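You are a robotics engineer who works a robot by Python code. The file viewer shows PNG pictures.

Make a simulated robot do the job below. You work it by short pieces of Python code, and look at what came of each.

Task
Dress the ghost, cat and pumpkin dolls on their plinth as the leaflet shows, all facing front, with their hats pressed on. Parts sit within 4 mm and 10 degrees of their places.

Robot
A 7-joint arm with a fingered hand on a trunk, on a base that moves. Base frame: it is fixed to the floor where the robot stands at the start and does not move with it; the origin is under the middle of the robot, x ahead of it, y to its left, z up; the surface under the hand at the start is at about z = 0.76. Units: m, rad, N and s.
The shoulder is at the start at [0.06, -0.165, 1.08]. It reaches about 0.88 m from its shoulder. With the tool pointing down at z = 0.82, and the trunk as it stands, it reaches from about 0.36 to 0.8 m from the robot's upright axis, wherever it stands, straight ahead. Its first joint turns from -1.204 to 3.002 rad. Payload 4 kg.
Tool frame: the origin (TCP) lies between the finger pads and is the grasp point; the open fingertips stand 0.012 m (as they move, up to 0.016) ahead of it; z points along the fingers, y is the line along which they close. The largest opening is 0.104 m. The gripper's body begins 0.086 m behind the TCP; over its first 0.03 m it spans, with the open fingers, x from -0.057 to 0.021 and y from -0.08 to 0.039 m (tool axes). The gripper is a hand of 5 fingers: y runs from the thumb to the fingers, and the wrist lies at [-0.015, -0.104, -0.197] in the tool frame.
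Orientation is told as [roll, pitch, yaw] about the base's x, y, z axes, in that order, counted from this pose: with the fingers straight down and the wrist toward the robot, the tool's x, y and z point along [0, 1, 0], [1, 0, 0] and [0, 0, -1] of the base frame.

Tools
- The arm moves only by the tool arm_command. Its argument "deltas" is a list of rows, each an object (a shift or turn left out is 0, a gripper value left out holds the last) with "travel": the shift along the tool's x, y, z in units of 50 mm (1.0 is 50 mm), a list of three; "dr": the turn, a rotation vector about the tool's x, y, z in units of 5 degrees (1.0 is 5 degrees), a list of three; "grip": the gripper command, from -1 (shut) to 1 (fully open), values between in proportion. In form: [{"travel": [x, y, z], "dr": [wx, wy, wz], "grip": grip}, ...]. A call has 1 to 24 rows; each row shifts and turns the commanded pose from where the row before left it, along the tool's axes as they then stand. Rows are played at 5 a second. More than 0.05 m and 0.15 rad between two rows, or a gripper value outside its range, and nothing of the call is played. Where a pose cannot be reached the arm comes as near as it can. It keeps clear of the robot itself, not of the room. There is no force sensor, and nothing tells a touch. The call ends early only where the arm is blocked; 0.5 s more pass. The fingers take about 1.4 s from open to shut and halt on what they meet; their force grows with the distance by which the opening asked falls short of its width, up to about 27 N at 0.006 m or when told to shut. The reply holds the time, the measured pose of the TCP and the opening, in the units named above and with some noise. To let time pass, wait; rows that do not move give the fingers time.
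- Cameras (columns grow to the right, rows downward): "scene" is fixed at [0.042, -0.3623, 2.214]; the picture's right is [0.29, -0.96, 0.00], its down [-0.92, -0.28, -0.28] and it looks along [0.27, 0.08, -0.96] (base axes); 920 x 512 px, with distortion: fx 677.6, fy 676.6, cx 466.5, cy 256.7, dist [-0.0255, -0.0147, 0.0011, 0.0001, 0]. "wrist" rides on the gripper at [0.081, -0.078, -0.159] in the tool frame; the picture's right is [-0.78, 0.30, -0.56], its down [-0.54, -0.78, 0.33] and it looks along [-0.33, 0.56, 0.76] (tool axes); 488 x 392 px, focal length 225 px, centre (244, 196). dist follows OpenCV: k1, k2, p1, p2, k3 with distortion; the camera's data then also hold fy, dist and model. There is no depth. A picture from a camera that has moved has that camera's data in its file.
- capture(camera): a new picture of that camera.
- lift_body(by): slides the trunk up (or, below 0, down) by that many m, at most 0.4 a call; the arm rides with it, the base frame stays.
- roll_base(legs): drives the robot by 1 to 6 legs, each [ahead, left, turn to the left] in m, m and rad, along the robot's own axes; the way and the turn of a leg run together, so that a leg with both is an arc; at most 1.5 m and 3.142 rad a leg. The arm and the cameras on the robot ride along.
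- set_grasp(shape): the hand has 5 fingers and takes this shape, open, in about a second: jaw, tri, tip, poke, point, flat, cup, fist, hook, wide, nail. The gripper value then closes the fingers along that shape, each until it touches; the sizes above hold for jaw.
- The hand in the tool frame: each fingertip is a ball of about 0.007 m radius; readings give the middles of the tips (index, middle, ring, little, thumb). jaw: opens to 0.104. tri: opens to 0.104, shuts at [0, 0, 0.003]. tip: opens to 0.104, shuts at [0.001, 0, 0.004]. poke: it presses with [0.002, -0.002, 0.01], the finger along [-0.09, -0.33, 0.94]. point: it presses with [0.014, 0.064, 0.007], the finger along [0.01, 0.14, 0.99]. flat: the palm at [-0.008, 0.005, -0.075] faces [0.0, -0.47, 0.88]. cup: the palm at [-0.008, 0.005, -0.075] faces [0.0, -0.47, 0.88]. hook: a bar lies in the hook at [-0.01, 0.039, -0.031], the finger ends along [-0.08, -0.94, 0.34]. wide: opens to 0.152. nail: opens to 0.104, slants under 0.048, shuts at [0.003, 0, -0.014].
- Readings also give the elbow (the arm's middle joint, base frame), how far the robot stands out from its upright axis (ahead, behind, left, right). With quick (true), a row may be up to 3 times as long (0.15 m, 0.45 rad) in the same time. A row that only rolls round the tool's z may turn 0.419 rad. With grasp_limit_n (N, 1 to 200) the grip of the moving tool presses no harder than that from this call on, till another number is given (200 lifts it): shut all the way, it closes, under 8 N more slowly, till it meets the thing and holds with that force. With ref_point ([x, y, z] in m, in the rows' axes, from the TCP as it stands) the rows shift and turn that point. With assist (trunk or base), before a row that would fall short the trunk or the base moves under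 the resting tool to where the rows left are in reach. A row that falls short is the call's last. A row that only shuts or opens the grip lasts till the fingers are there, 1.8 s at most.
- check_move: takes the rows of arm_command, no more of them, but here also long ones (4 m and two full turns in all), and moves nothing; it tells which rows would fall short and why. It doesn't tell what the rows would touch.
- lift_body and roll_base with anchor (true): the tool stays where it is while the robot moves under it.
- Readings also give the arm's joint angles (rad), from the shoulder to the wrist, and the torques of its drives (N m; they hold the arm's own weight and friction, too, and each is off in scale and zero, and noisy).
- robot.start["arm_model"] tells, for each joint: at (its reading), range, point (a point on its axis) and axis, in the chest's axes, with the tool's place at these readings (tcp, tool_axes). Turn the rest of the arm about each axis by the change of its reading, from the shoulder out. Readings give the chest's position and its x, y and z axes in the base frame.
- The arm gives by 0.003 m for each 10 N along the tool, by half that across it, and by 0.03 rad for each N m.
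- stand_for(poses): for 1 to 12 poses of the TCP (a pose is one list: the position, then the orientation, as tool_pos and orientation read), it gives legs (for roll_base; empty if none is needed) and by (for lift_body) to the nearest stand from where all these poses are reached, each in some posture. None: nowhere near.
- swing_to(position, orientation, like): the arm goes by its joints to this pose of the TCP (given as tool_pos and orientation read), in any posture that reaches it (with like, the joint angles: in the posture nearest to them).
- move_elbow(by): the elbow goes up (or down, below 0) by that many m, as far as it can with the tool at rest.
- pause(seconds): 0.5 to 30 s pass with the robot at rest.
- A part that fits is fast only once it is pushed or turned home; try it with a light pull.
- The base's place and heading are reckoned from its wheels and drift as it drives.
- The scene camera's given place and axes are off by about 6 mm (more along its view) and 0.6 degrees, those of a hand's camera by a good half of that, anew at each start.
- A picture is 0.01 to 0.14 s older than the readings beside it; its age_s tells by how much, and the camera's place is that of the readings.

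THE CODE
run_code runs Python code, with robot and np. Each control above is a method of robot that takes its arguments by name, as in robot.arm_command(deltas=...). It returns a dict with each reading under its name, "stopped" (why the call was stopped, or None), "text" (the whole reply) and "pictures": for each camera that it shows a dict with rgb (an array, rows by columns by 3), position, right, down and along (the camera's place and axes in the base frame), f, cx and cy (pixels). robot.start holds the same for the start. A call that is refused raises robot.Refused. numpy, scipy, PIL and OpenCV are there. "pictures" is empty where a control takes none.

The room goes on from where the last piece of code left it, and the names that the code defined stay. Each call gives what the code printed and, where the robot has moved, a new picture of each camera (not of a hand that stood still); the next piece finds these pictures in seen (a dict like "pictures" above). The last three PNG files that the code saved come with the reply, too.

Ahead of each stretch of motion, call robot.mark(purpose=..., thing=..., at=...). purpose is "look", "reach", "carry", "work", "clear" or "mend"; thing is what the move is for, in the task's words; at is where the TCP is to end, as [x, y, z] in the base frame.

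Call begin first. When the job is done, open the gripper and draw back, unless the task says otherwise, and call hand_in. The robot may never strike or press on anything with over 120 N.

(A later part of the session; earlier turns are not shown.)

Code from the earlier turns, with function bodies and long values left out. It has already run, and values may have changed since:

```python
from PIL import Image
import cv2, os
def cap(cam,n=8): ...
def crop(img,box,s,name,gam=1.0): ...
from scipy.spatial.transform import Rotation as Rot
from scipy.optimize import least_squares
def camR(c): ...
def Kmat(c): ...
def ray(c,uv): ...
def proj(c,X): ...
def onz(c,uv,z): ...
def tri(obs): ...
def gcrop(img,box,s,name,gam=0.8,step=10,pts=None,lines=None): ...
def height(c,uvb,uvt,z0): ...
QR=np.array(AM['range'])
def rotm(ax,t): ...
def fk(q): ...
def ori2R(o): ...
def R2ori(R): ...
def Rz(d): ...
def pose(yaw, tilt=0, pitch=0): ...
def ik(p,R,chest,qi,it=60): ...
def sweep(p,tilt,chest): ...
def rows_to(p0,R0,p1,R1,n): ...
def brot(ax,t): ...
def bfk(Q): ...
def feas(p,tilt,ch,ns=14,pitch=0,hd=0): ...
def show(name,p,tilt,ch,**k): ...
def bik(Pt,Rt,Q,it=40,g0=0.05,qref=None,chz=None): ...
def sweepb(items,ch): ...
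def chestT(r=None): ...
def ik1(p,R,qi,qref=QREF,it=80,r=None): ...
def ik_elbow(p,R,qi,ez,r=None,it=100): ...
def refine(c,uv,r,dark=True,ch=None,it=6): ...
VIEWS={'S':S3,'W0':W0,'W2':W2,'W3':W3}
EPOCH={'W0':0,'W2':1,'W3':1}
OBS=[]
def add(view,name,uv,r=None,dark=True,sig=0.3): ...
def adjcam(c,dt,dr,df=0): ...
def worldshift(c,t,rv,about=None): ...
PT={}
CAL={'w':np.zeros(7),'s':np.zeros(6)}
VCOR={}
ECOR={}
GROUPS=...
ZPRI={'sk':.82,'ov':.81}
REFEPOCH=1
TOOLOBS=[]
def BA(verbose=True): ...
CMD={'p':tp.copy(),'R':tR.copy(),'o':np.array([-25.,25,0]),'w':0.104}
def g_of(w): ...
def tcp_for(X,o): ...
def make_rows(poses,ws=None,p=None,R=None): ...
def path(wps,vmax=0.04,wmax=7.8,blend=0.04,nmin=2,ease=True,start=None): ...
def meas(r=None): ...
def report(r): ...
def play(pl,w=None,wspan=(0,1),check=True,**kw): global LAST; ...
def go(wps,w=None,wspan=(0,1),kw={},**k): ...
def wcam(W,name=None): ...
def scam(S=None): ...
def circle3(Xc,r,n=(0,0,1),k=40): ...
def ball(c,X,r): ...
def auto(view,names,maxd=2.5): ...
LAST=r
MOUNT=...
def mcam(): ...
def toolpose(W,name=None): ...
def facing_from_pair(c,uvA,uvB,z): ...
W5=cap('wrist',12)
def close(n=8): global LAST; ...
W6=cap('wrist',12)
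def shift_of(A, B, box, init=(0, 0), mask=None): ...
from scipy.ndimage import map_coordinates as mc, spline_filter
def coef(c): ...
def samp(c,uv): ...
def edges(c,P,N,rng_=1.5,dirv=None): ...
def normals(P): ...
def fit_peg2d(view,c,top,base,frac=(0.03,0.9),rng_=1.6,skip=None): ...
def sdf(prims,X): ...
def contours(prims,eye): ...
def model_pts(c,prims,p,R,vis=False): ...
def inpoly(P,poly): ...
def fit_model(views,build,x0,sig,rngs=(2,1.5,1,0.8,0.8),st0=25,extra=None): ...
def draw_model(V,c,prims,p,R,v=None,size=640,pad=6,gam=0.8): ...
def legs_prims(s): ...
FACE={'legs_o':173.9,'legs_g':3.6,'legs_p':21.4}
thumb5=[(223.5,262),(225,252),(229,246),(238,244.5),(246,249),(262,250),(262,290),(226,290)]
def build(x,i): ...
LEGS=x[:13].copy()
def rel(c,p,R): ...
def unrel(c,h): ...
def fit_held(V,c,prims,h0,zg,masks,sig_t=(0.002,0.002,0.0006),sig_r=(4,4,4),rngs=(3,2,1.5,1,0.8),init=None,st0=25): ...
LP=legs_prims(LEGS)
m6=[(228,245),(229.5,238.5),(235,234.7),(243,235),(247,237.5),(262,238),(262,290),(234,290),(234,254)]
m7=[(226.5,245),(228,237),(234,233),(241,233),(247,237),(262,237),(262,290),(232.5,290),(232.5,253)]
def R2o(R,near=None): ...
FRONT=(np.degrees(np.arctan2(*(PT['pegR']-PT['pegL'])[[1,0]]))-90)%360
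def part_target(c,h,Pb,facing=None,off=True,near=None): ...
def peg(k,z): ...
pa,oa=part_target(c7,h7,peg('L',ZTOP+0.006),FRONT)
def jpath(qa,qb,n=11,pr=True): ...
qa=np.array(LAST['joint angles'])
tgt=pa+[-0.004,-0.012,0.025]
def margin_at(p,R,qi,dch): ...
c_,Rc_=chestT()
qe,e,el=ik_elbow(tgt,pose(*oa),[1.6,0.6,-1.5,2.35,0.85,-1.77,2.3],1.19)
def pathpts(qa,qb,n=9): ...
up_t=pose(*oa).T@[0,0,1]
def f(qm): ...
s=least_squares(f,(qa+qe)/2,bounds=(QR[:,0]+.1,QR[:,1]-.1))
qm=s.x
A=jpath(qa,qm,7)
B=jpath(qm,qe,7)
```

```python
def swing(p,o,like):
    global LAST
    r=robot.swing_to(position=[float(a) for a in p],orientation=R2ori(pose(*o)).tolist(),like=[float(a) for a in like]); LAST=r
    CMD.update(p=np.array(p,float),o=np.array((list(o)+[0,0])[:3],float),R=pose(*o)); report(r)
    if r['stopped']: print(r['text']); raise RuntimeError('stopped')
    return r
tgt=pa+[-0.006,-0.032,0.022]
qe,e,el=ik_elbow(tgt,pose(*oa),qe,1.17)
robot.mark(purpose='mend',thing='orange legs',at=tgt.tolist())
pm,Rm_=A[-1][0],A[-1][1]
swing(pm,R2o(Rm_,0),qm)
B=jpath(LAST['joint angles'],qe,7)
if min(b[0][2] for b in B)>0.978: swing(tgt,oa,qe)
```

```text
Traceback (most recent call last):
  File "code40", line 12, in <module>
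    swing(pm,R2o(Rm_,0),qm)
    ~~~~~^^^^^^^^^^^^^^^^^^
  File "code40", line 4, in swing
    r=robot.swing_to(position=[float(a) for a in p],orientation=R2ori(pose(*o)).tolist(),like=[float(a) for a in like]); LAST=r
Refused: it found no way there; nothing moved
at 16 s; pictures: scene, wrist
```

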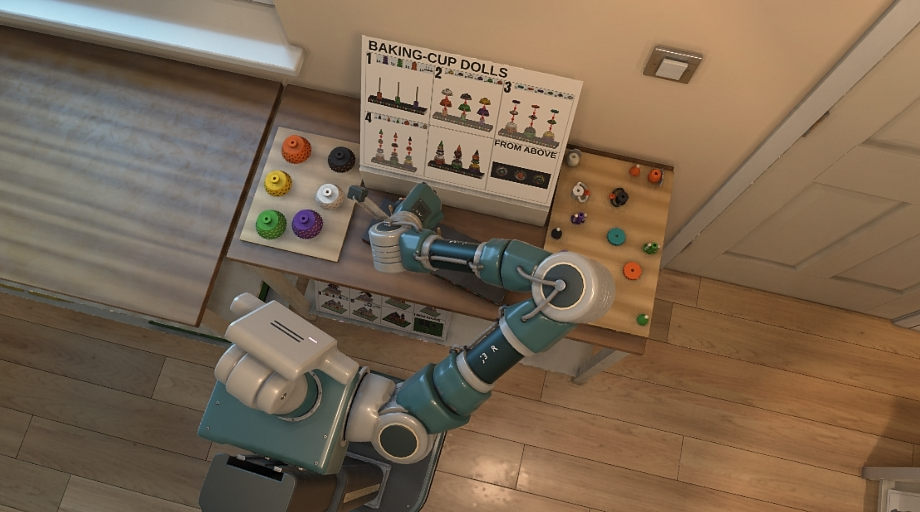

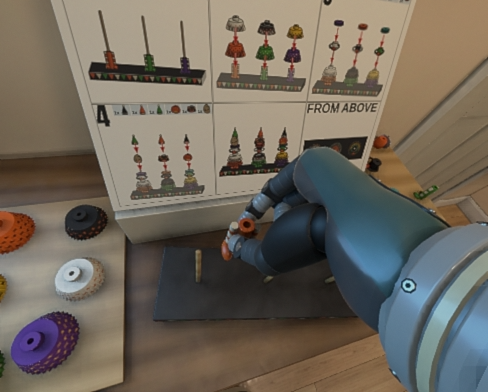

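```python
lo=QR[:,0]+.1; hi=QR[:,1]-.1; hi[3]=2.2
s=least_squares(f,np.clip(qm,lo+.01,hi-.01),bounds=(lo,hi)); qm=s.x; print(qm)
A=jpath(qa,qm,7); print(); B=jpath(qm,qe,7)
pm,Rm_=A[-1][0],A[-1][1]
print(robot.check_move(deltas=make_rows([(p,pose(*o)) for p,o in path([(pm,R2o(Rm_,0))])]))['text'])
```

```text
[ 0.4338  1.3542  0.0821  2.2     1.6008 -1.1379  0.5583]
   [ 0.466 -0.124  0.986] [-29.  25.   0.] elbow [ 0.31 -0.45  1.3 ]
   [ 0.492 -0.219  1.027] [-29.  18.  -6.] elbow [ 0.24 -0.5   1.31]
   [ 0.491 -0.295  1.059] [-29.  14.  -7.] elbow [ 0.17 -0.54  1.3 ]
   [ 0.477 -0.345  1.076] [-25.  14.  -6.] elbow [ 0.12 -0.58  1.26]
   [ 0.465 -0.365  1.082] [-16.  16.  -5.] elbow [ 0.09 -0.6   1.2 ]
   [ 0.461 -0.355  1.085] [-2. 20. -8.] elbow [ 0.09 -0.6   1.13]
   [ 0.463 -0.319  1.096] [ 18.  20. -16.] elbow [ 0.12 -0.6   1.07]

   [ 0.463 -0.319  1.096] [ 18.  20. -16.] elbow [ 0.12 -0.6   1.07]
   [ 0.466 -0.278  1.06 ] [ 9. 29. -7.] elbow [ 0.15 -0.58  1.05]
   [ 0.467 -0.228  1.034] [-2. 32.  3.] elbow [ 0.2  -0.57  1.04]
   [ 0.464 -0.18   1.015] [-11.  31.   9.] elbow [ 0.25 -0.55  1.05]
   [ 0.46  -0.142  0.999] [-18.  27.  10.] elbow [ 0.29 -0.52  1.08]
   [ 0.461 -0.121  0.988] [-24.  24.   5.] elbow [ 0.32 -0.49  1.12]
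   [ 0.469 -0.121  0.986] [-29.  24.  -5.] elbow [ 0.35 -0.46  1.17]
every row is in reach
fingertips at the last pose, as now bent (base frame): [[0.473, -0.314, 1.096], [0.455, -0.351, 1.146], [0.457, -0.369, 1.146], [0.459, -0.381, 1.145], [0.451, -0.319, 1.091]]
at 16 s; pictures: scene, wrist
```

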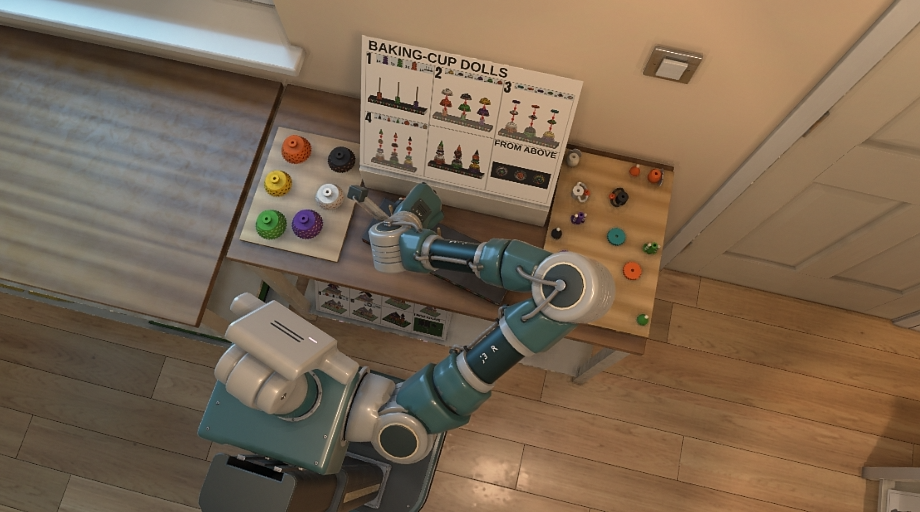

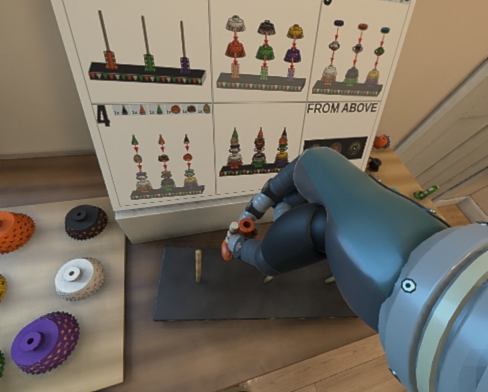

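```python
robot.mark(purpose='mend',thing='orange legs',at=tgt.tolist())
try:
    swing(pm,R2o(Rm_,0),qm)
    B=jpath(LAST['joint angles'],qe,7)
    if min(b[0][2] for b in B)>0.978 and LAST['joint angles'][1]<1.57: swing(tgt,oa,qe)
except robot.Refused as ex: print('refused',ex)
```

```text
t 19.3 stopped None pos [ 0.4631 -0.3183  1.097 ] err mm [-0.4  0.6  0.8] rot err mrad [ 1. -2.  0.] w 0.0097 
  q [0.01, 1.588, 0.372, 2.211, 1.709, -0.892, 0.555] elbow [0.0901, -0.6043, 1.1473] tq [8.04, 8.3, 6.78, -2.09, -0.06, 1.49, 0.08] tips [0.0023, 0.01, 0.004] [0.0006, -0.0128, 0.0033] trunk [-0.625, 0.285]
   [ 0.462 -0.316  1.098] [ 19.  20. -16.] elbow [ 0.09 -0.61  1.15]
   [ 0.458 -0.307  1.053] [ 5. 31. -6.] elbow [ 0.1  -0.6   1.09]
   [ 0.458 -0.266  1.019] [-8. 37.  6.] elbow [ 0.14 -0.59  1.06]
   [ 0.458 -0.21   0.998] [-18.  36.  15.] elbow [ 0.2  -0.57  1.04]
   [ 0.455 -0.158  0.986] [-24.  31.  17.] elbow [ 0.26 -0.54  1.06]
   [ 0.456 -0.127  0.98 ] [-27.  26.  10.] elbow [ 0.31 -0.5   1.1 ]
   [ 0.469 -0.123  0.988] [-29.  24.  -5.] elbow [ 0.35 -0.46  1.17]
at 19 s; pictures: scene, wrist
```

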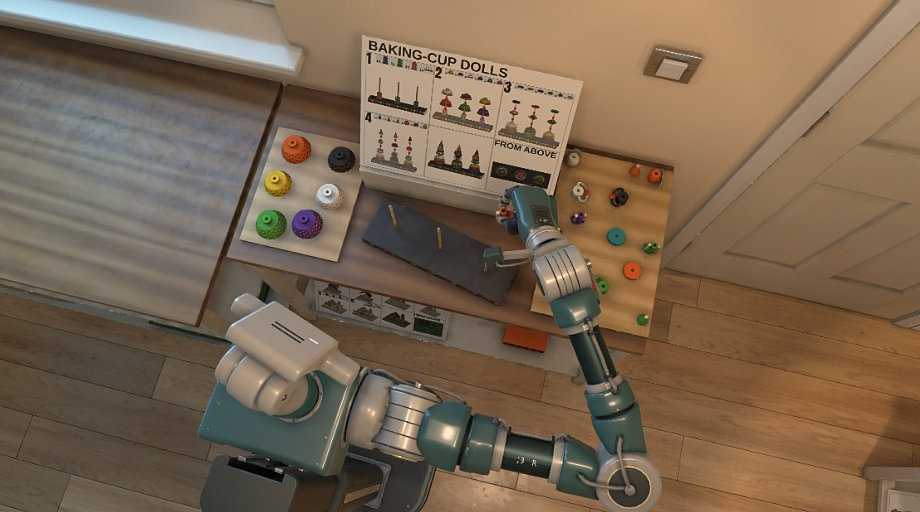

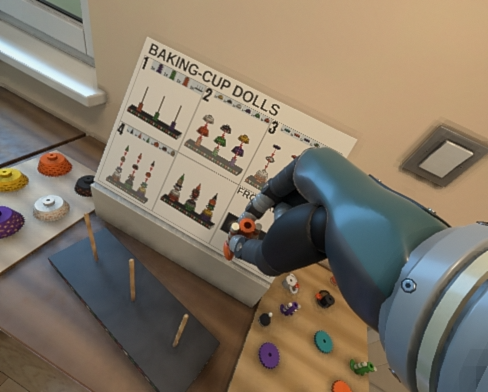

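```python
W8=cap('wrist',12); VIEWS['W8']=W8; EPOCH['W8']=1
def add_pegs(view,ks,rng_=2.2,skip=None,frac=(0.03,0.9)):
    ims=[]
    for p in ks:
        cc=wcam(VIEWS[view],view)
        a,b,rad,ct,w=fit_peg2d(view,cc,PT['peg'+p],PT['peg'+p+'0'],rng_=rng_,skip=skip,frac=frac)
        print(view,p,'top',a.round(2),'vs',(a-proj(cc,PT['peg'+p])).round(2),'base',(b-proj(cc,PT['peg'+p+'0'])).round(2),'r',round(rad*1e3,2),(w>0.5).sum())
        add(view,'peg'+p,a,sig=0.3)
        x0,y0=max(0,int(a[0])-14),max(0,int(a[1])-14)
        im=gcrop(VIEWS[view]['rgbf'],(x0,y0,x0+28,y0+28),12,None,step=0)
        for q_ in ct[w>0.3]: cv2.circle(im,(int((q_[0]-x0+.5)*12),int((q_[1]-y0+.5)*12)),1,(255,0,255),-1)
        ims.append(cv2.resize(im,(336,336)))
    return ims
ims=add_pegs('W8','LMR')
auto('W8',['legs_p','body_w','body_k','col_p','col_t','hat_k','ov_w'])
C=BA(False); print({k:PT[k] for k in ('pegL','pegM','pegR','legs_g')},VCOR['W8']*1e3)
Image.fromarray(np.hstack(ims)).save('a.png')
qa=np.array(LAST['joint angles'])
tgt=pa+[-0.006,-0.032,0.03]
for ez in (1.05,1.1,1.17,1.25,1.3):
    q,e,el=ik_elbow(tgt,pose(*oa),qe,ez); B=jpath(qa,q,13,False); print(ez,q.round(2),e,min(b[0][2] for b in B),max(b[0][0] for b in B))
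```

```text
W8 L top [ 85.82 214.84] vs [-0.59 -1.03] base [-0.35  0.08] r 2.94 44
W8 M top [130.96 260.64] vs [-1.16 -2.31] base [-0.56  0.02] r 3.11 78
W8 R top [185.35 316.52] vs [-1.25 -2.57] base [-1.21 -0.52] r 3.19 79
{'legs_p': [-0.5, -1.5], 'body_w': [-0.7, -1.5], 'body_k': [-0.7, -1.5], 'col_p': [-0.7, -1.6], 'col_t': [-0.6, -1.4], 'hat_k': [-0.9, -2.0], 'ov_w': [0.2, -0.7]}
cost 25.4 n 371 wrist [-2.7887  2.4584 -5.7919  1.6132 -3.4633 -0.5881 -0.1374] +- [1.1348 1.1821 1.5751 1.6243 1.6091 1.4812 0.6819] 
scene [ 5.7633  0.8    -1.4403  1.7662  8.352   6.659 ] epochs {0: array([-0.0013,  0.0003,  0.0003])}
{'pegL': array([ 0.4744, -0.0865,  0.923 ]), 'pegM': array([ 0.4562, -0.1949,  0.9231]), 'pegR': array([ 0.4379, -0.3033,  0.923 ]), 'legs_g': array([ 0.5896, -0.6417,  0.8147])} [-0.0705 -0.251   0.0661  0.0976  0.3611 -0.138 ]
1.05 [ 1.3   0.6  -1.2   2.38  0.7  -1.96  2.08] 0.0003544581525559797 0.966680794699692 0.4694121184330796
1.1 [ 1.44  0.64 -1.33  2.38  0.77 -1.88  2.18] 1.9116687214471483e-09 0.9744622832103438 0.46926825199603894
1.17 [ 1.71  0.66 -1.6   2.38  0.88 -1.71  2.34] 8.024390741390977e-12 0.9855413091444334 0.4692682519198716
1.25 [ 2.01  0.61 -1.9   2.38  0.97 -1.5   2.49] 4.572769597370339e-14 0.9894522281369923 0.46926825191877847
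1.3 [ 2.2   0.54 -2.08  2.38  1.02 -1.35  2.59] 2.9415945907984435e-11 0.988623053859615 0.46926825192414157
at 19 s; pictures: a.png
```

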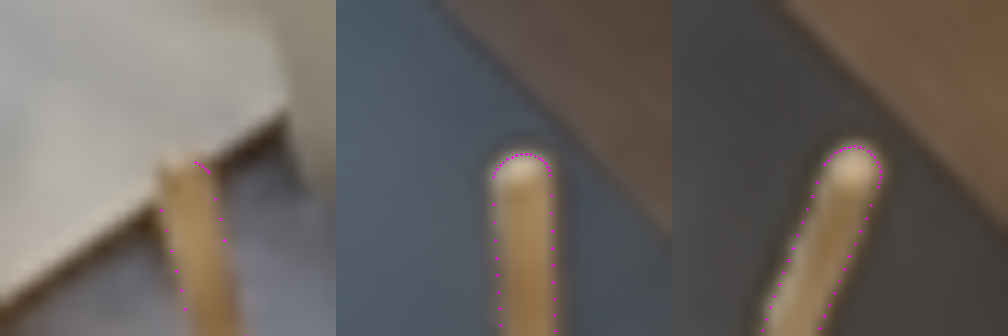

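```python
import inspect
OBS[:]=[o for o in OBS if not(o[0]=='W8' and o[1]=='pegL')]
WSIG=np.array([0.0025,0.0025,0.006])
def BA(verbose=False):
    names=sorted({o[1] for o in OBS}); wv=sorted({o[0] for o in OBS if o[0][0]=='W'}); eps=sorted({EPOCH[v] for v in wv}-{REFEPOCH})
    for n in names:
        if n not in PT:
            ob=[o for o in OBS if o[1]==n][0]; PT[n]=onz(VIEWS[ob[0]],ob[2],0.8)
    x0=np.r_[CAL['w'],CAL['s'],np.concatenate([VCOR.get(v,np.zeros(6)) for v in wv]),np.concatenate([ECOR.get(e,np.zeros(3)) for e in eps]+[[]]),np.concatenate([PT[n] for n in names])]
    byv={}
    for o in OBS: byv.setdefault(o[0],[]).append(o)
    idx={v:np.array([names.index(o[1]) for o in L]) for v,L in byv.items()}; UV={v:np.array([o[2] for o in L]) for v,L in byv.items()}; SG={v:np.array([o[3] for o in L])[:,None] for v,L in byv.items()}
    base={v:{k:VIEWS[v][k] for k in ('position','right','down','along','f','cx','cy','fy','dist') if k in VIEWS[v]} for v in byv}
    def unpack(x):
        w=x[:7]; s=x[7:13]; k=13; vc={v:x[k+6*i:k+6*i+6] for i,v in enumerate(wv)}; k+=6*len(wv)
        ec={e:x[k+3*i:k+3*i+3] for i,e in enumerate(eps)}; k+=3*len(eps)
        return w,s,vc,ec,x[k:].reshape(-1,3)
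    cache={}
    def cam1(v,w,s,vc,ec):
        key=(v,s.tobytes()) if v[0]=='S' else (v,w.tobytes(),vc[v].tobytes(),ec[EPOCH[v]].tobytes() if EPOCH[v] in ec else 0)
        if key not in cache:
            if v[0]=='S': c=adjcam(base[v],s[:3],s[3:])
            else:
                c=worldshift(adjcam(base[v],w[:3],w[3:6],w[6]),vc[v][:3],vc[v][3:])
                if EPOCH[v] in ec: e=ec[EPOCH[v]]; c=worldshift(c,[e[0],e[1],0],[0,0,e[2]],about=[0,-.1,0])
            cache[key]=c
        return cache[key]
    def f(x):
        w,s,vc,ec,X=unpack(x); res=[]
        for v in byv: res.append(((proj(cam1(v,w,s,vc,ec),X[idx[v]])-UV[v])/SG[v]).ravel())
        res+= [w[:3]/WSIG,w[3:6]/0.005,[w[6]/0.0007],s[:3]/[.007,.007,.012],s[3:]/0.01]
        for v in wv: res+=[vc[v][:3]/0.0004,vc[v][3:]/0.001]
        for e in eps: res.append(ec[e]/[.005,.005,.01])
        D=dict(zip(names,X))
        for g in GROUPS:
            g=[n for n in g if n in D]
            if len(g)>1: z=np.array([D[n][2] for n in g]); res.append((z-z.mean())/0.0002)
        for p in 'LMR':
            if 'peg'+p+'0' in D and 'peg'+p in D: res.append((D['peg'+p][:2]-D['peg'+p+'0'][:2])/0.0002)
        if all('peg'+p in D for p in 'LMR'): res.append((D['pegL']+D['pegR']-2*D['pegM'])[:2]/0.0001); res.append([(np.linalg.norm(D['pegL']-D['pegR'])-0.22)/0.0003])
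        res.append([(D[n][2]-ZPRI.get(n[:2],0.8))/0.1 for n in names])
        if TOOLOBS:
            m=adjcam(MOUNT,w[:3],w[3:6],w[6])
            for P,uv,sg in TOOLOBS: res.append((proj(m,P)-uv)/sg)
        return np.concatenate(res)
    sol=least_squares(f,x0,loss='soft_l1',f_scale=2.0,x_scale=0.001,max_nfev=12)
    w,s,vc,ec,X=unpack(sol.x); CAL['w']=w.copy(); CAL['s']=s.copy(); VCOR.update({k:v.copy() for k,v in vc.items()}); ECOR.update(ec)
    sd=np.sqrt(np.diag(np.linalg.inv(sol.jac.T@sol.jac))); sX=unpack(sd)[4]
    for n,x in zip(names,X): PT[n]=x.copy()
    C={v:cam1(v,w,s,vc,ec) for v in byv}
    print('cost',round(sol.cost,1),'n',len(sol.fun),'wrist',(w*1e3).round(1),'+-',(sd[:7]*1e3).round(1))
    bad=[(o[0],o[1],(proj(C[o[0]],PT[o[1]])-o[2]).round(1).tolist()) for o in OBS if np.linalg.norm((proj(C[o[0]],PT[o[1]])-o[2])/o[3])>2.5]
    if bad: print('large',bad)
    if verbose:
        for n,x,e in zip(names,X,sX): print('%-11s'%n,x,(e*1e3).round(1))
        for v in wv: print(v,(vc[v]*1e3).round(1))
    return C
C=BA(True)
m=mcam()
for P,uv in [([0.0003,0.0578,0.0025],(260.5,182)),([0.0011,0.0254,0.0037],(250,209.7)),([0.0002,-0.06,0.0012],(219.5,302)),([0.0002,-0.0263,0.0029],(234,258.5))]: print(proj(m,P)-uv)
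robot.mark(purpose='carry',thing='orange legs',at=[0.474,-0.087,0.82])
tgt=pa+[-0.009,-0.031,0.038]
qe,e,el=ik_elbow(tgt,pose(*oa),qe,1.22)
try: swing(tgt,oa,qe)
except robot.Refused as ex: print('refused',ex)
```

```text
cost 21.2 n 370 wrist [-2.3  2.6 -7.3  1.8 -3.7 -0.9 -0. ] +- [1.1 1.1 1.5 1.5 1.5 1.4 0.7]
body_g      [ 0.4737 -0.5581  0.7937] [1.1 0.9 1.5]
body_k      [ 0.6903 -0.5535  0.7936] [1.4 1.  1.6]
body_w      [ 0.6752 -0.4527  0.7936] [1.3 0.9 1.5]
col_o       [ 0.5316 -0.614   0.7791] [1.3 1.  1.6]
col_p       [ 0.5148 -0.4637  0.7791] [1.2 0.9 1.6]
col_t       [ 0.5997 -0.5628  0.7791] [1.4 1.  1.6]
hat_g       [ 0.4297 -0.6595  0.8093] [1.2 1.1 1.6]
hat_k       [ 0.5665 -0.4321  0.8093] [1.3 0.9 1.6]
hat_o       [ 0.7662 -0.5679  0.8093] [1.6 1.1 1.6]
head_cat    [ 0.422  -0.4615  0.7996] [1.1 0.9 1.6]
head_ghost  [ 0.7504 -0.4231  0.7995] [1.5 1.  1.6]
head_pump   [ 0.7643 -0.613   0.7994] [1.7 1.  1.7]
legs_g      [ 0.5886 -0.6419  0.8159] [1.3 1.  1.6]
legs_o      [ 0.4712 -0.6475  0.8159] [1.1 1.  1.6]
legs_p      [ 0.611  -0.4714  0.8159] [1.3 0.9 1.5]
ov_k        [0.6039 0.0939 0.7991] [1.6 1.4 2.5]
ov_w        [0.5082 0.0885 0.7991] [1.4 1.4 2.5]
ov_y        [0.5053 0.2144 0.7991] [1.6 1.7 2.5]
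pegL        [ 0.4734 -0.0866  0.9245] [1.1 0.9 1.6]
pegL0       [ 0.4734 -0.0865  0.7856] [1.1 0.9 2.1]
pegM        [ 0.4551 -0.1951  0.9245] [1.1 0.9 1.6]
pegM0       [ 0.4551 -0.1951  0.7856] [1.1 0.9 2.1]
pegR        [ 0.4368 -0.3035  0.9245] [1.1 0.9 1.6]
pegR0       [ 0.4368 -0.3036  0.7856] [1.1 0.9 2.1]
plBL        [ 0.5358 -0.037   0.7856] [1.5 1.1 2.1]
plBR        [ 0.4794 -0.3703  0.7856] [1.3 1.1 2.1]
plFL        [ 0.4298 -0.0192  0.7856] [1.4 1.2 2.1]
plFR        [ 0.3739 -0.3523  0.7856] [1.3 1.2 2.1]
sk_g        [0.4061 0.192  0.8105] [1.6 1.8 3.2]
sk_o        [0.5965 0.2025 0.8105] [1.8 1.9 3.2]
sk_p        [0.4302 0.1136 0.8105] [1.3 1.7 3.2]
trayNL      [ 0.3821 -0.4212  0.7678] [1.2 1.1 2.1]
trayNR      [ 0.3956 -0.6783  0.7678] [1.3 1.4 2.1]
W0 [-0.   0.  -0.1  0.3  0.   0. ]
W2 [-0.  -0.   0.2 -0.3 -0.4 -0. ]
W3 [-0.1  0.   0.2  0.5 -0.3 -0.2]
W4 [0.3 0.2 0.1 0.2 0.3 0.8]
W5 [-0.2 -0.1 -0.4 -0.4  0.3 -0.1]
W7 [ 0.2 -0.1 -0.  -0.4 -0.1 -0.2]
W8 [-0.1 -0.  -0.1  0.2  0.3  0.1]
[-0.4412  2.9454]
[-0.1149  0.6162]
[0.3497 1.9796]
[-0.4996  2.8597]
t 23.6 stopped None pos [ 0.4671 -0.1195  1.0025] err mm [0.8 0.4 0.5] rot err mrad [0. 2. 2.] w 0.0097 
  q [1.848, 0.641, -1.691, 2.388, 0.958, -1.651, 2.398] elbow [0.345, -0.4569, 1.2042] tq [16.26, -0.51, 6.16, -1.46, -1.12, -0.38, -0.03] tips [0.0023, 0.01, 0.004] [0.0022, -0.0133, 0.0033] trunk [-0.628, 0.282]
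at 24 s; pictures: scene, wrist
```

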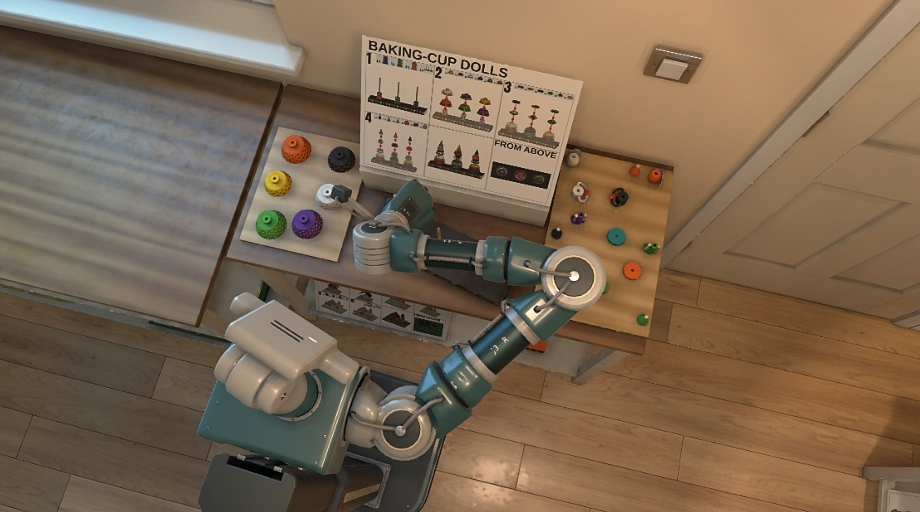

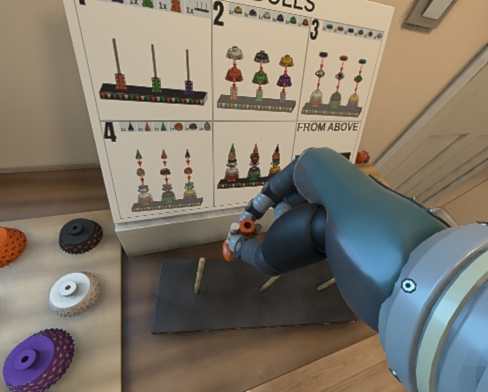

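```python
W9=cap('wrist',14); VIEWS['W9']=W9; EPOCH['W9']=1
ims=add_pegs('W9','L'); auto('W9',['ov_w','ov_k','sk_p'])
C=BA(); print({k:PT[k] for k in ('pegL','pegL0','legs_o')},VCOR['W9']*1e3)
def fit_stand(V,c,prims,P,face,masks=None,sig_f=4,rngs=(2,1.5,1,0.8),st0=25,sig_t=0.002):
    def build(x,i): return prims,np.array(P)+[x[0],x[1],0],Rz(face+x[2])
    x,sd,D,rm=fit_model([(V,c,masks)],build,np.zeros(3),[sig_t,sig_t,sig_f],rngs=rngs,st0=st0)
    _,p,R=build(x,0); print('standing at',p,'shift',(x[:2]*1e3).round(2),'facing',round(face+x[2],1),'res',round(rm,2))
    return p,face+x[2],draw_model(V,c,prims,p,R,v=D[0][3])
c5=wcam(W5,'W5'); p_,f_,_=fit_stand(W5,c5,LP,PT['legs_o']-[0,0,LEGS[0]],FACE['legs_o'],[thumb5])
h5=rel(c5,p_,Rz(f_))
h6,im1=fit_held(W6,wcam(W6),LP,h5,0.033,[m6])
c9=wcam(W9,'W9')
h9,im2=fit_held(W9,c9,LP,h6,0.033,[m7],rngs=(2.5,1.5,1,0.8,0.8),sig_t=(.002,.002,.0004))
Image.fromarray(np.hstack([im2,cv2.resize(ims[0],(640,640))])).save('a.png')
ZTRAY=PT['legs_o'][2]-0.045; ZPL=PT['pegL0'][2]; ZTOP=PT['pegL'][2]+0.002
pa,oa=part_target(c9,h9,peg('L',ZTOP+0.005),FRONT); print(pa,oa,CMD['p'],CMD['o'])
pp,RR=toolpose(W9,'W9'); p_,R_=unrel(c9,h9); print('top in tool',RR.T@(p_+R_@[0,0,.045]-pp),'axis',RR.T@R_[:,2])
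pl=path([(pa+[0,-0.003,0.012],oa),(pa,oa)],vmax=0.015,blend=0.012)
dn=[(pa+[0,0,-d],oa) for d in np.linspace(0.015,0.147,10)]
print(robot.check_move(deltas=make_rows([(p,pose(*o)) for p,o in pl+dn]))['text'],len(pl))
```

```text
W9 L top [201.69 260.05] vs [ 0.7  -2.28] base [0.22 0.04] r 3.15 78
{'ov_w': [1.5, -1.7], 'ov_k': [1.4, -1.2], 'sk_p': 'skip'}
cost 26.8 n 382 wrist [-1.5  3.  -7.8  1.2 -3.4  0.8 -0. ] +- [1.1 1.  1.5 1.5 1.5 1.4 0.7]
{'pegL': array([ 0.4736, -0.0875,  0.9253]), 'pegL0': array([ 0.4736, -0.0875,  0.7865]), 'legs_o': array([ 0.4703, -0.6481,  0.8165])} [-0.6507  0.3187 -0.0575  0.8853  0.8571  0.2816]
standing at [ 0.4703 -0.6481  0.7717] shift [0.   0.07] facing 175.5 res 0.12
held shift mm [ 2.08 -1.31  0.25] rot deg [0.68 2.29 2.63] sd [0.24 0.13 0.57] [0.31 0.39 0.52] res 0.19
  axis [ 0.0399 -0.0109  0.9991] facing 178.1 bottom [ 0.4714 -0.6489  0.7726]
held shift mm [0.23 0.29 0.01] rot deg [ 2.3   0.53 -0.71] sd [0.18 0.13 0.36] [0.25 0.3  0.58] res 0.2
  axis [-0.0048  0.0098  0.9999] facing 171.7 bottom [ 0.4671 -0.1186  0.9699]
[ 0.4729 -0.0891  0.9644] [-30.1337  23.9976  -4.3905] [ 0.4663 -0.1199  1.002 ] [-28.7029  23.6382  -4.951 ]
top in tool [ 0.0057  0.0015 -0.0114] axis [ 0.4065  0.0663 -0.9113]
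every row is in reach
fingertips at the last pose, as now bent (base frame): [[0.484, -0.092, 0.815], [0.451, -0.114, 0.867], [0.44, -0.128, 0.867], [0.433, -0.138, 0.865], [0.464, -0.08, 0.814]] 5
at 24 s; pictures: scene, wrist, a.png
```

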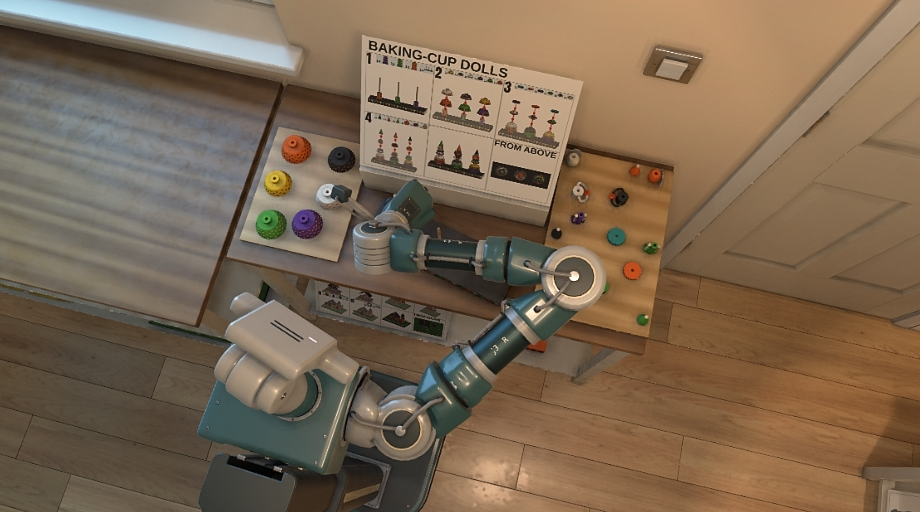

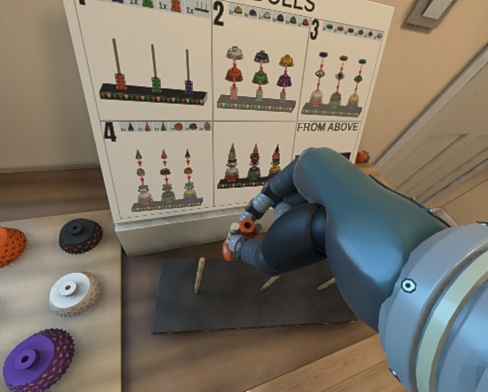

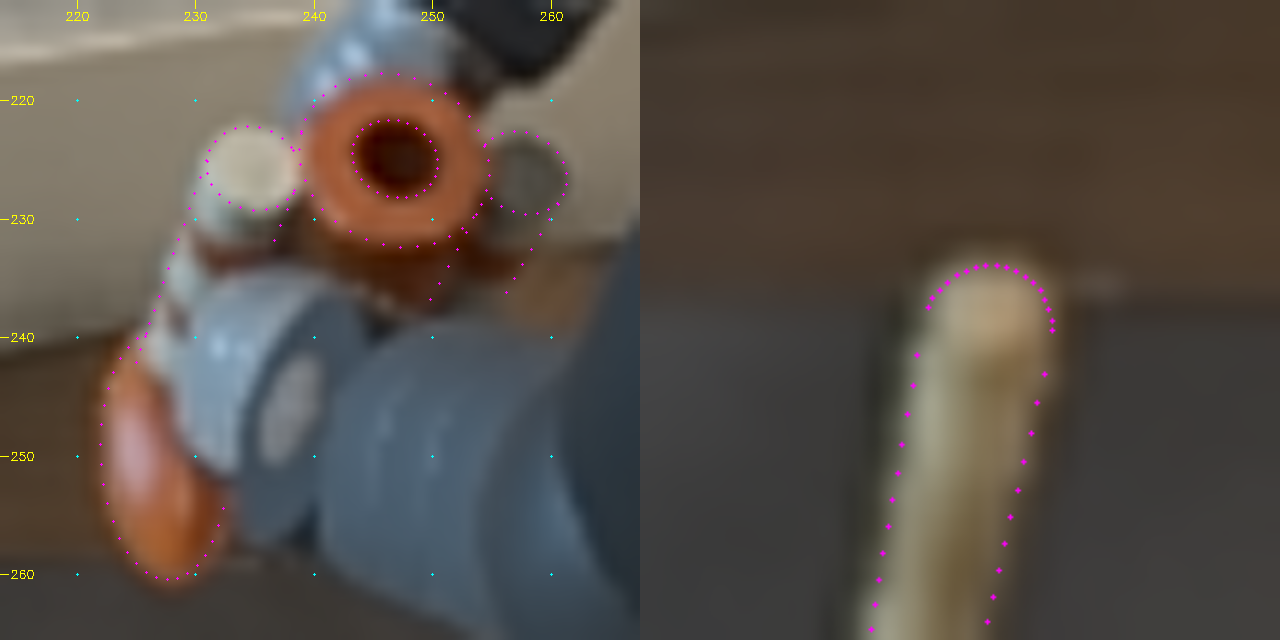

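```python
def peg_local(view,k,**kw):
    V=VIEWS[view] if isinstance(view,str) else view; c=wcam(V,view if isinstance(view,str) else None)
    a,b,rad,ct,w=fit_peg2d(V,c,PT['peg'+k],PT['peg'+k+'0'],rng_=2.2,**kw)
    X=onz(c,a,PT['peg'+k][2]); print('peg',k,'local',X,'diff mm',((X-PT['peg'+k])*1e3).round(2),'r',round(rad*1e3,2),'n',(w>0.5).sum()); return X
Xp=peg_local('W9','L')
pa,oa=part_target(c9,h9,np.r_[Xp[:2],ZTOP+0.005],FRONT)
r=go([(pa+[0,-0.003,0.012],oa),(pa,oa)],vmax=0.015,blend=0.012)
```

```text
peg L local [ 0.4739 -0.0876  0.9253] diff mm [ 0.37 -0.01  0.  ] r 3.21 n 78
t 25.1 stopped None pos [ 0.473  -0.0872  0.9642] err mm [-0.3  1.9 -0.2] rot err mrad [-1.  3.  0.] w 0.0097 
  q [1.752, 0.515, -1.74, 2.321, 0.86, -1.677, 2.494] elbow [0.3713, -0.4168, 1.1839] tq [17.46, -0.6, 6.07, -0.92, -1.04, -0.41, 0.08] tips [0.0023, 0.01, 0.004] [0.0022, -0.0133, 0.0033] trunk [-0.628, 0.282]
at 25 s; pictures: scene, wrist
```

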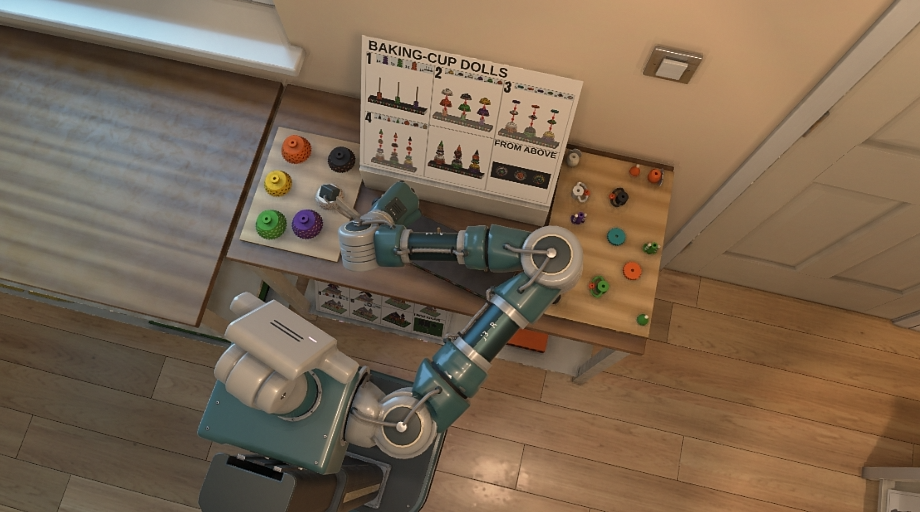

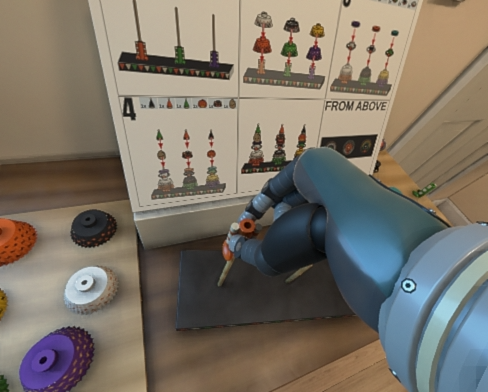

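```python
W10=cap('wrist',14); VIEWS['W10']=W10; EPOCH['W10']=1; VCOR['W10']=VCOR['W9'].copy()
c10=wcam(W10,'W10')
h10,im2=fit_held(W10,c10,LP,h9,0.033,[m7],rngs=(1.5,1,0.8,0.8),sig_t=(.002,.002,.0003))
print('peg',Xp)
for V,c in ((W9,c9),(W10,c10)):
    print([(refine(V,proj(c,PT[n]),3.8)-proj(c,PT[n])).round(2) for n in ('ov_w','ov_k','sk_p')])
b=gcrop(W10['rgbf'],(180,205,290,315),640/110,None,lines=[proj(c10,circle3(Xp,.003)),proj(c10,circle3(np.r_[Xp[:2],ZPL],.003))])
Image.fromarray(np.hstack([im2,cv2.resize(b,(640,640))])).save('a.png')
```

```text
held shift mm [0.01 0.01 0.06] rot deg [ 0.05 -0.19 -0.16] sd [0.15 0.11 0.29] [0.24 0.28 0.55] res 0.2
  axis [-0.0035  0.0004  1.    ] facing 170.2 bottom [ 0.4719 -0.0882  0.9299]
peg [ 0.4739 -0.0876  0.9253]
[array([ 0.04, -0.03]), array([0.09, 0.04]), array([ 0.01, -0.03])]
[array([1.43, 0.8 ]), array([1.23, 0.9 ]), array([1.99, 0.72])]
at 25 s; pictures: a.png
```

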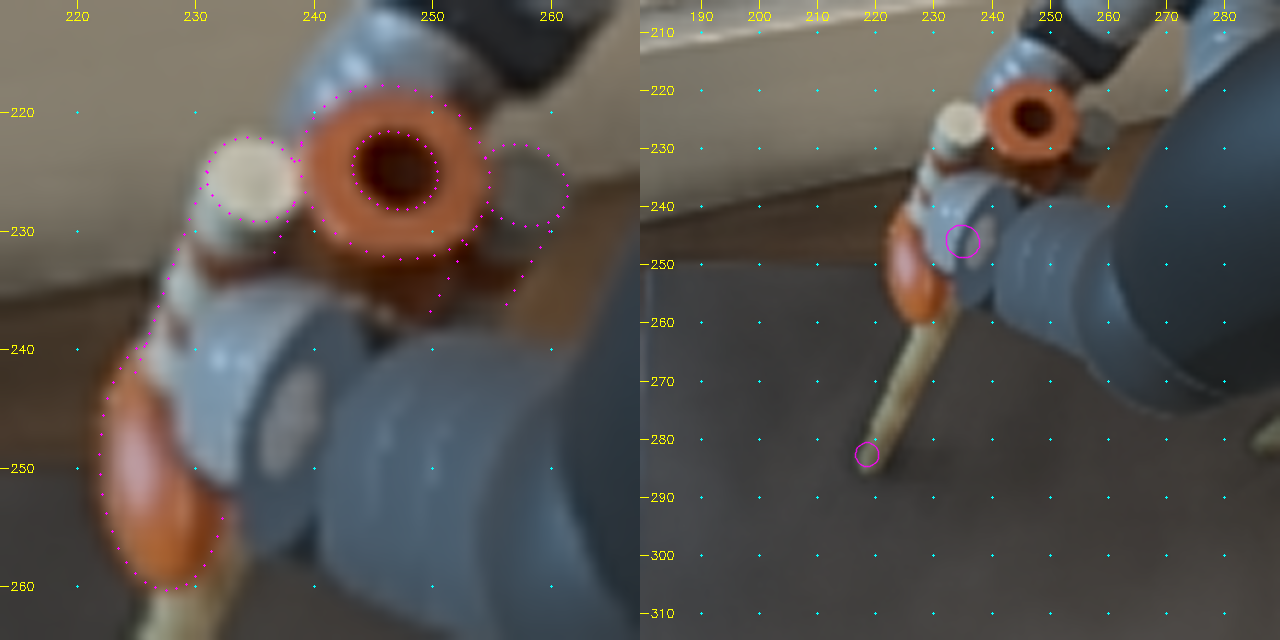

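```python
HAND=[(205,300),(215,275),(222,230),(228,214),(240,195),(250,168),(300,140),(335,140),(380,168),(488,205),(488,392),(375,392),(370,335),(325,275),(270,295),(225,322)]
def gray(V):
    if 'gcoef' not in V: V['gcoef']=spline_filter(V['rgbf'].mean(2).astype(float),3)
    return V['gcoef']
def gs(V,uv): return mc(gray(V),[uv[...,1],uv[...,0]],order=3,prefilter=False,mode='nearest')
def vcam(v): 
    if v[0]=='S': return scam(VIEWS[v])
    c=wcam(VIEWS[v],v)
    if EPOCH[v] in ECOR and EPOCH[v]!=REFEPOCH: e=ECOR[EPOCH[v]]; c=worldshift(c,[e[0],e[1],0],[0,0,e[2]],about=[0,-.1,0])
    return c
def match(Vr,cr,X,n,V,c,half=6,search=3,minncc=0.85,hand=True):
    """patch on the plane (X,n) from the reference view, found in V; returns pixel of X in V"""
    u0=proj(c,X); H,Wd=V['rgbf'].shape[:2]
    if not(half+2<u0[0]<Wd-half-3 and half+2<u0[1]<H-half-3) or (X-c['position'])@c['along']<0.05: return None
    if hand and Wd==488 and cv2.pointPolygonTest(np.array(HAND,np.float32),(float(u0[0]),float(u0[1])),True)>-half: return None
    g=np.arange(-half,half+1.); U=np.stack(np.meshgrid(g,g),-1).reshape(-1,2)
    d=ray(c,u0+U); P=c['position']+d*(((X-c['position'])@n)/(d@n))[:,None]
    T=gs(Vr,proj(cr,P)); T=T-T.mean(); nt=np.linalg.norm(T)
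    if nt<1e-6: return None
    T/=nt
    def sc(S):
        I=gs(V,u0+U[None]+S[:,None]); I=I-I.mean(1,keepdims=True); return I@T/np.linalg.norm(I,axis=1).clip(1e-6)
    best=np.zeros(2)
    for st,k in ((1,search),(0.25,3),(0.06,3)):
        g=np.arange(-k,k+1)*st; S=best+np.stack(np.meshgrid(g,g),-1).reshape(-1,2); v=sc(S); best=S[v.argmax()]
    if v.max()<minncc or np.abs(best).max()>search+0.5: return None
    return u0+best
# rough leaflet plane
cr=vcam('W9')
A_=[tri([(vcam('W8'),np.array(a)),(scam(),np.array(b))]) for a,b in [((147.5,37),(362,35)),((355,139.5),(583,81))]]
print(A_)
gcrop(W8['rgbf'],(80,20,370,320),4,'a.png',step=20); gcrop(W9['rgbf'],(60,0,410,270),3.6,'b.png',step=20)
```

```text
[(array([0.7182, 0.0271, 1.1239]), [array([-0., -0.]), array([ 0., -0.])]), (array([ 0.7411, -0.3912,  1.1236]), [array([0.7, 0.5]), array([-0.7, -0.4])])]
at 25 s; pictures: a.png, b.png
```

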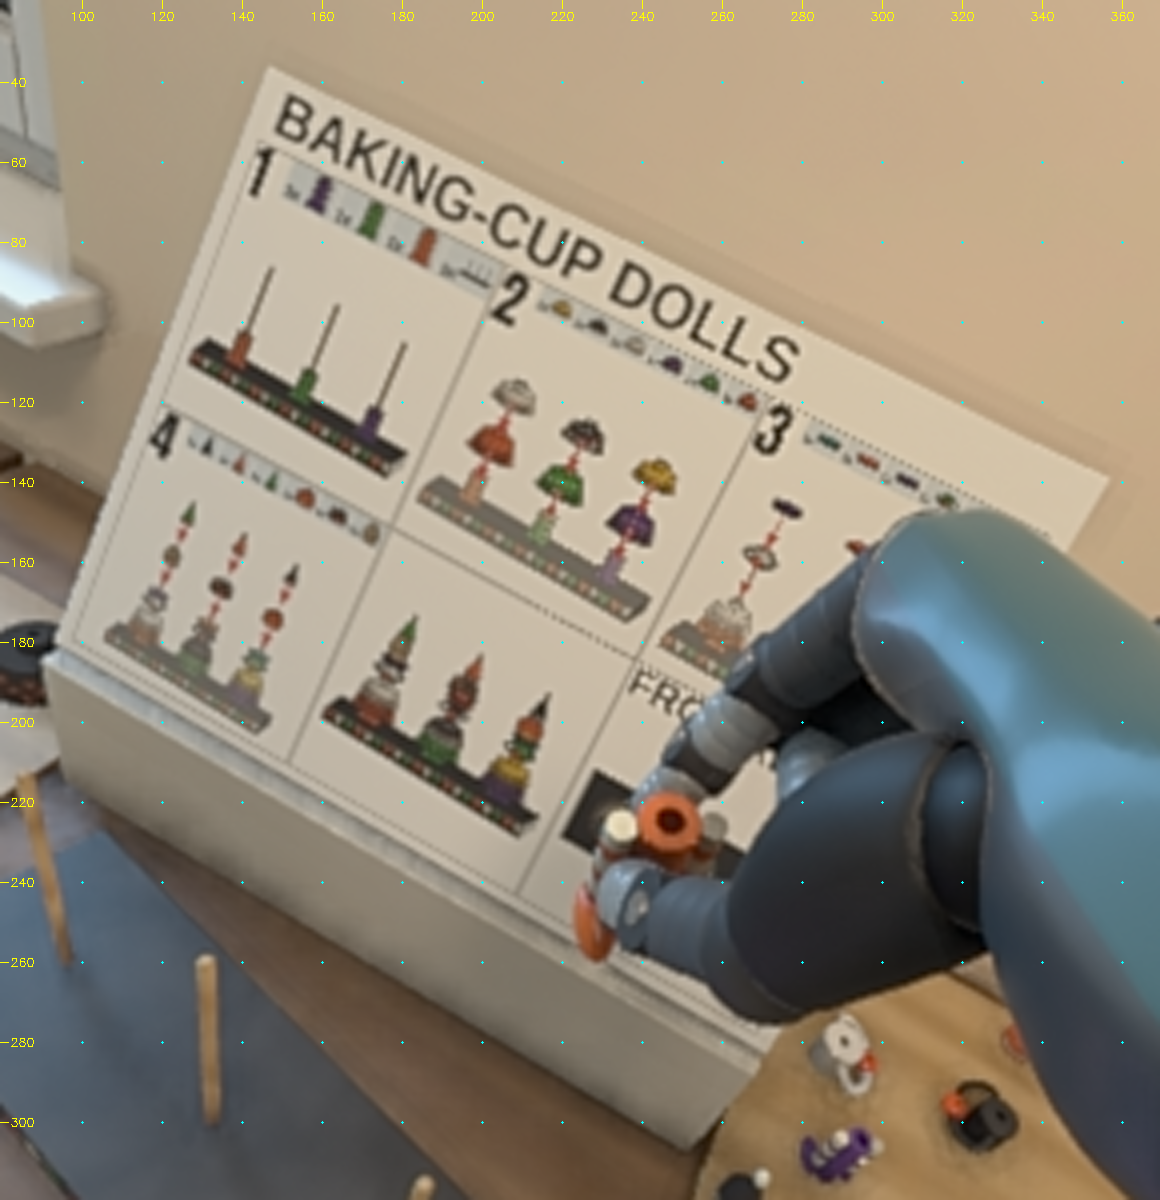

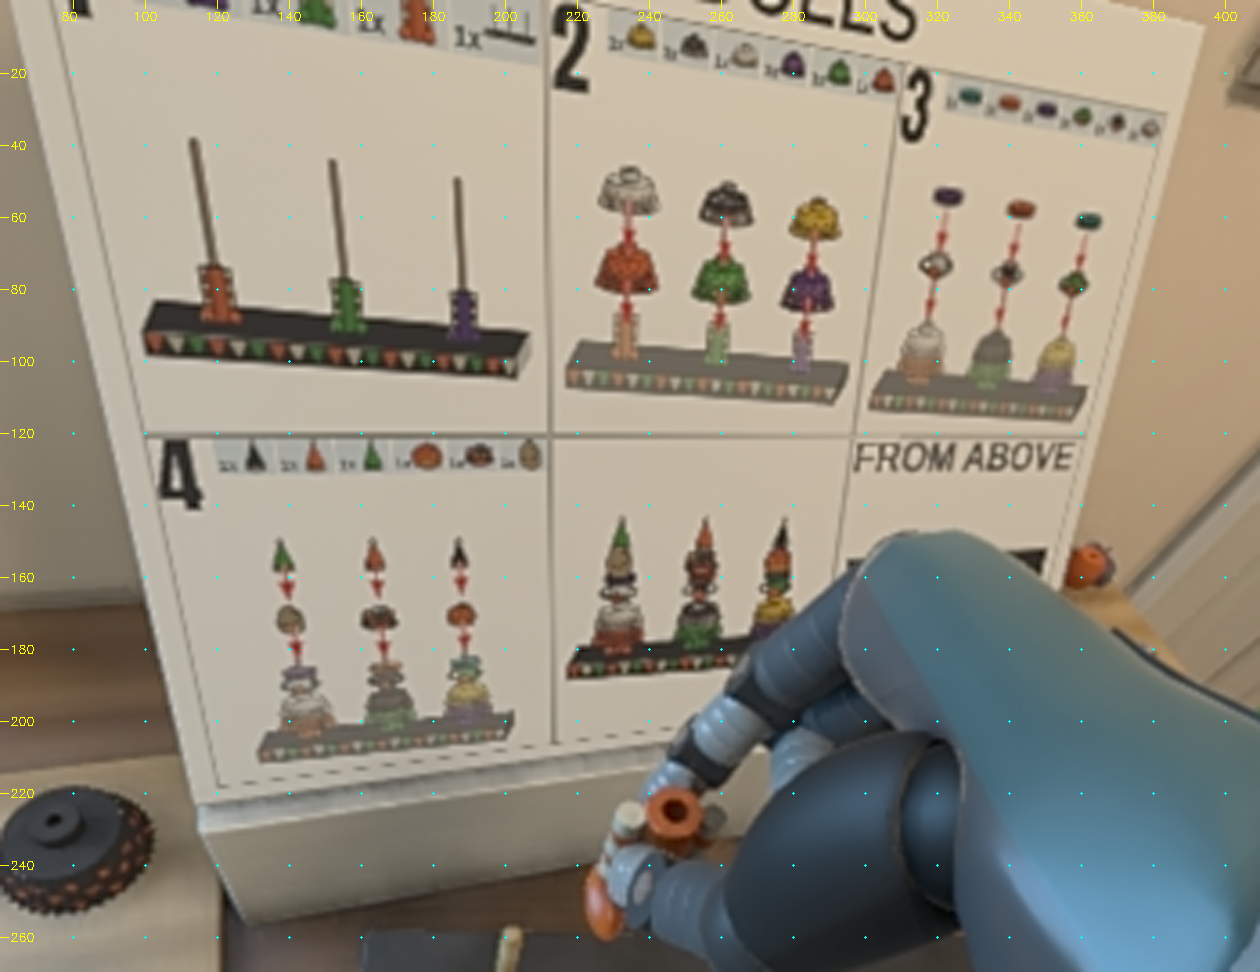

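```python
BLc=tri([(vcam('W8'),np.array((92,180))),(vcam('W9'),np.array((113.8,222.5)))]); print(BLc)
TLc,TRc=A_[0][0],A_[1][0]
LN=np.cross(TRc-TLc,BLc[0]-TLc); LN/=np.linalg.norm(LN); LN*=np.sign(LN[2]); print('normal',LN)
LM={}  # name -> (ref view, ref uv, normal)
def plane_hit(c,uv,P0,n): d=ray(c,uv); return c['position']+d*((P0-c['position'])@n)/(d@n)
Ssh=VIEWS['S']
def seed(view,poly,nmax,P0,n,pref,mind=0.028,q=0.03):
    V=VIEWS[view]; m=np.zeros(V['rgbf'].shape[:2],np.uint8); cv2.fillPoly(m,[np.array(poly,np.int32)],255); mh=np.zeros_like(m); cv2.fillPoly(mh,[np.array(HAND,np.int32)],255)
    if view[0]=='W': m[cv2.dilate(mh,np.ones((17,17),np.uint8))>0]=0
    pts=cv2.goodFeaturesToTrack(V['rgbf'].mean(2).astype(np.float32),400,q,6,mask=m,blockSize=7); k=0
    for uv in pts.reshape(-1,2):
        X=plane_hit(vcam(view),uv,P0,n)
        if all(np.linalg.norm(X-PT[a])>mind for a in LM) and k<nmax:
            nm=pref+str(len(LM)); LM[nm]=(view,uv.astype(float),n); PT[nm]=X; add(view,nm,uv,sig=0.12); k+=1
    print('seeded',k)
seed('W9',[(85,12),(380,34),(355,150),(215,205),(124,212)],40,TLc,LN,'lf',mind=0.033)
seed('W2',[(170,72),(238,118),(207,165),(145,125)],6,TLc,LN,'lf',mind=0.03)
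def match_view(view,names=None,search=3,sig=0.15,minncc=0.88):
    V=VIEWS[view]; c=vcam(view); res=[]
    for nm in (names or LM):
        rv,uv,n=LM[nm]
        if rv==view: continue
        cr=vcam(rv); X=plane_hit(cr,uv,PT[nm],n)
        u=match(VIEWS[rv],cr,X,n,V,c,half=6 if view[0]=='W' else 5,search=search,minncc=minncc)
        if u is not None: add(view,nm,u,sig=sig); res.append(u-proj(c,PT[nm]))
    if res: print(view,len(res),'mean',np.mean(res,0).round(2),'sd',np.std(res,0).round(2))
    return len(res)
for v in ('W0','W2','W7','W8','W9','W10','S'): match_view(v,search=4)
auto('W10',['ov_w','ov_k','sk_p'],3)
```

```text
(array([0.5645, 0.0182, 0.8692]), [array([ 0.5, -0.5]), array([0. , 0.9])])
normal [-0.8546 -0.0472  0.5172]
seeded 36
seeded 5
W0 25 mean [0.19 0.15] sd [0.23 0.55]
W2 17 mean [-0.07  0.48] sd [0.72 0.72]
W7 34 mean [ 0.53 -0.52] sd [0.52 0.35]
W8 27 mean [-0.24  0.27] sd [0.44 0.25]
W10 34 mean [0.65 1.48] sd [0.35 0.35]
S 37 mean [0.07 0.17] sd [0.77 0.35]
{'ov_w': [2.1, -0.1], 'ov_k': [1.8, 0.3], 'sk_p': 'skip'}
at 25 s; pictures: none, as the robot has not moved
```

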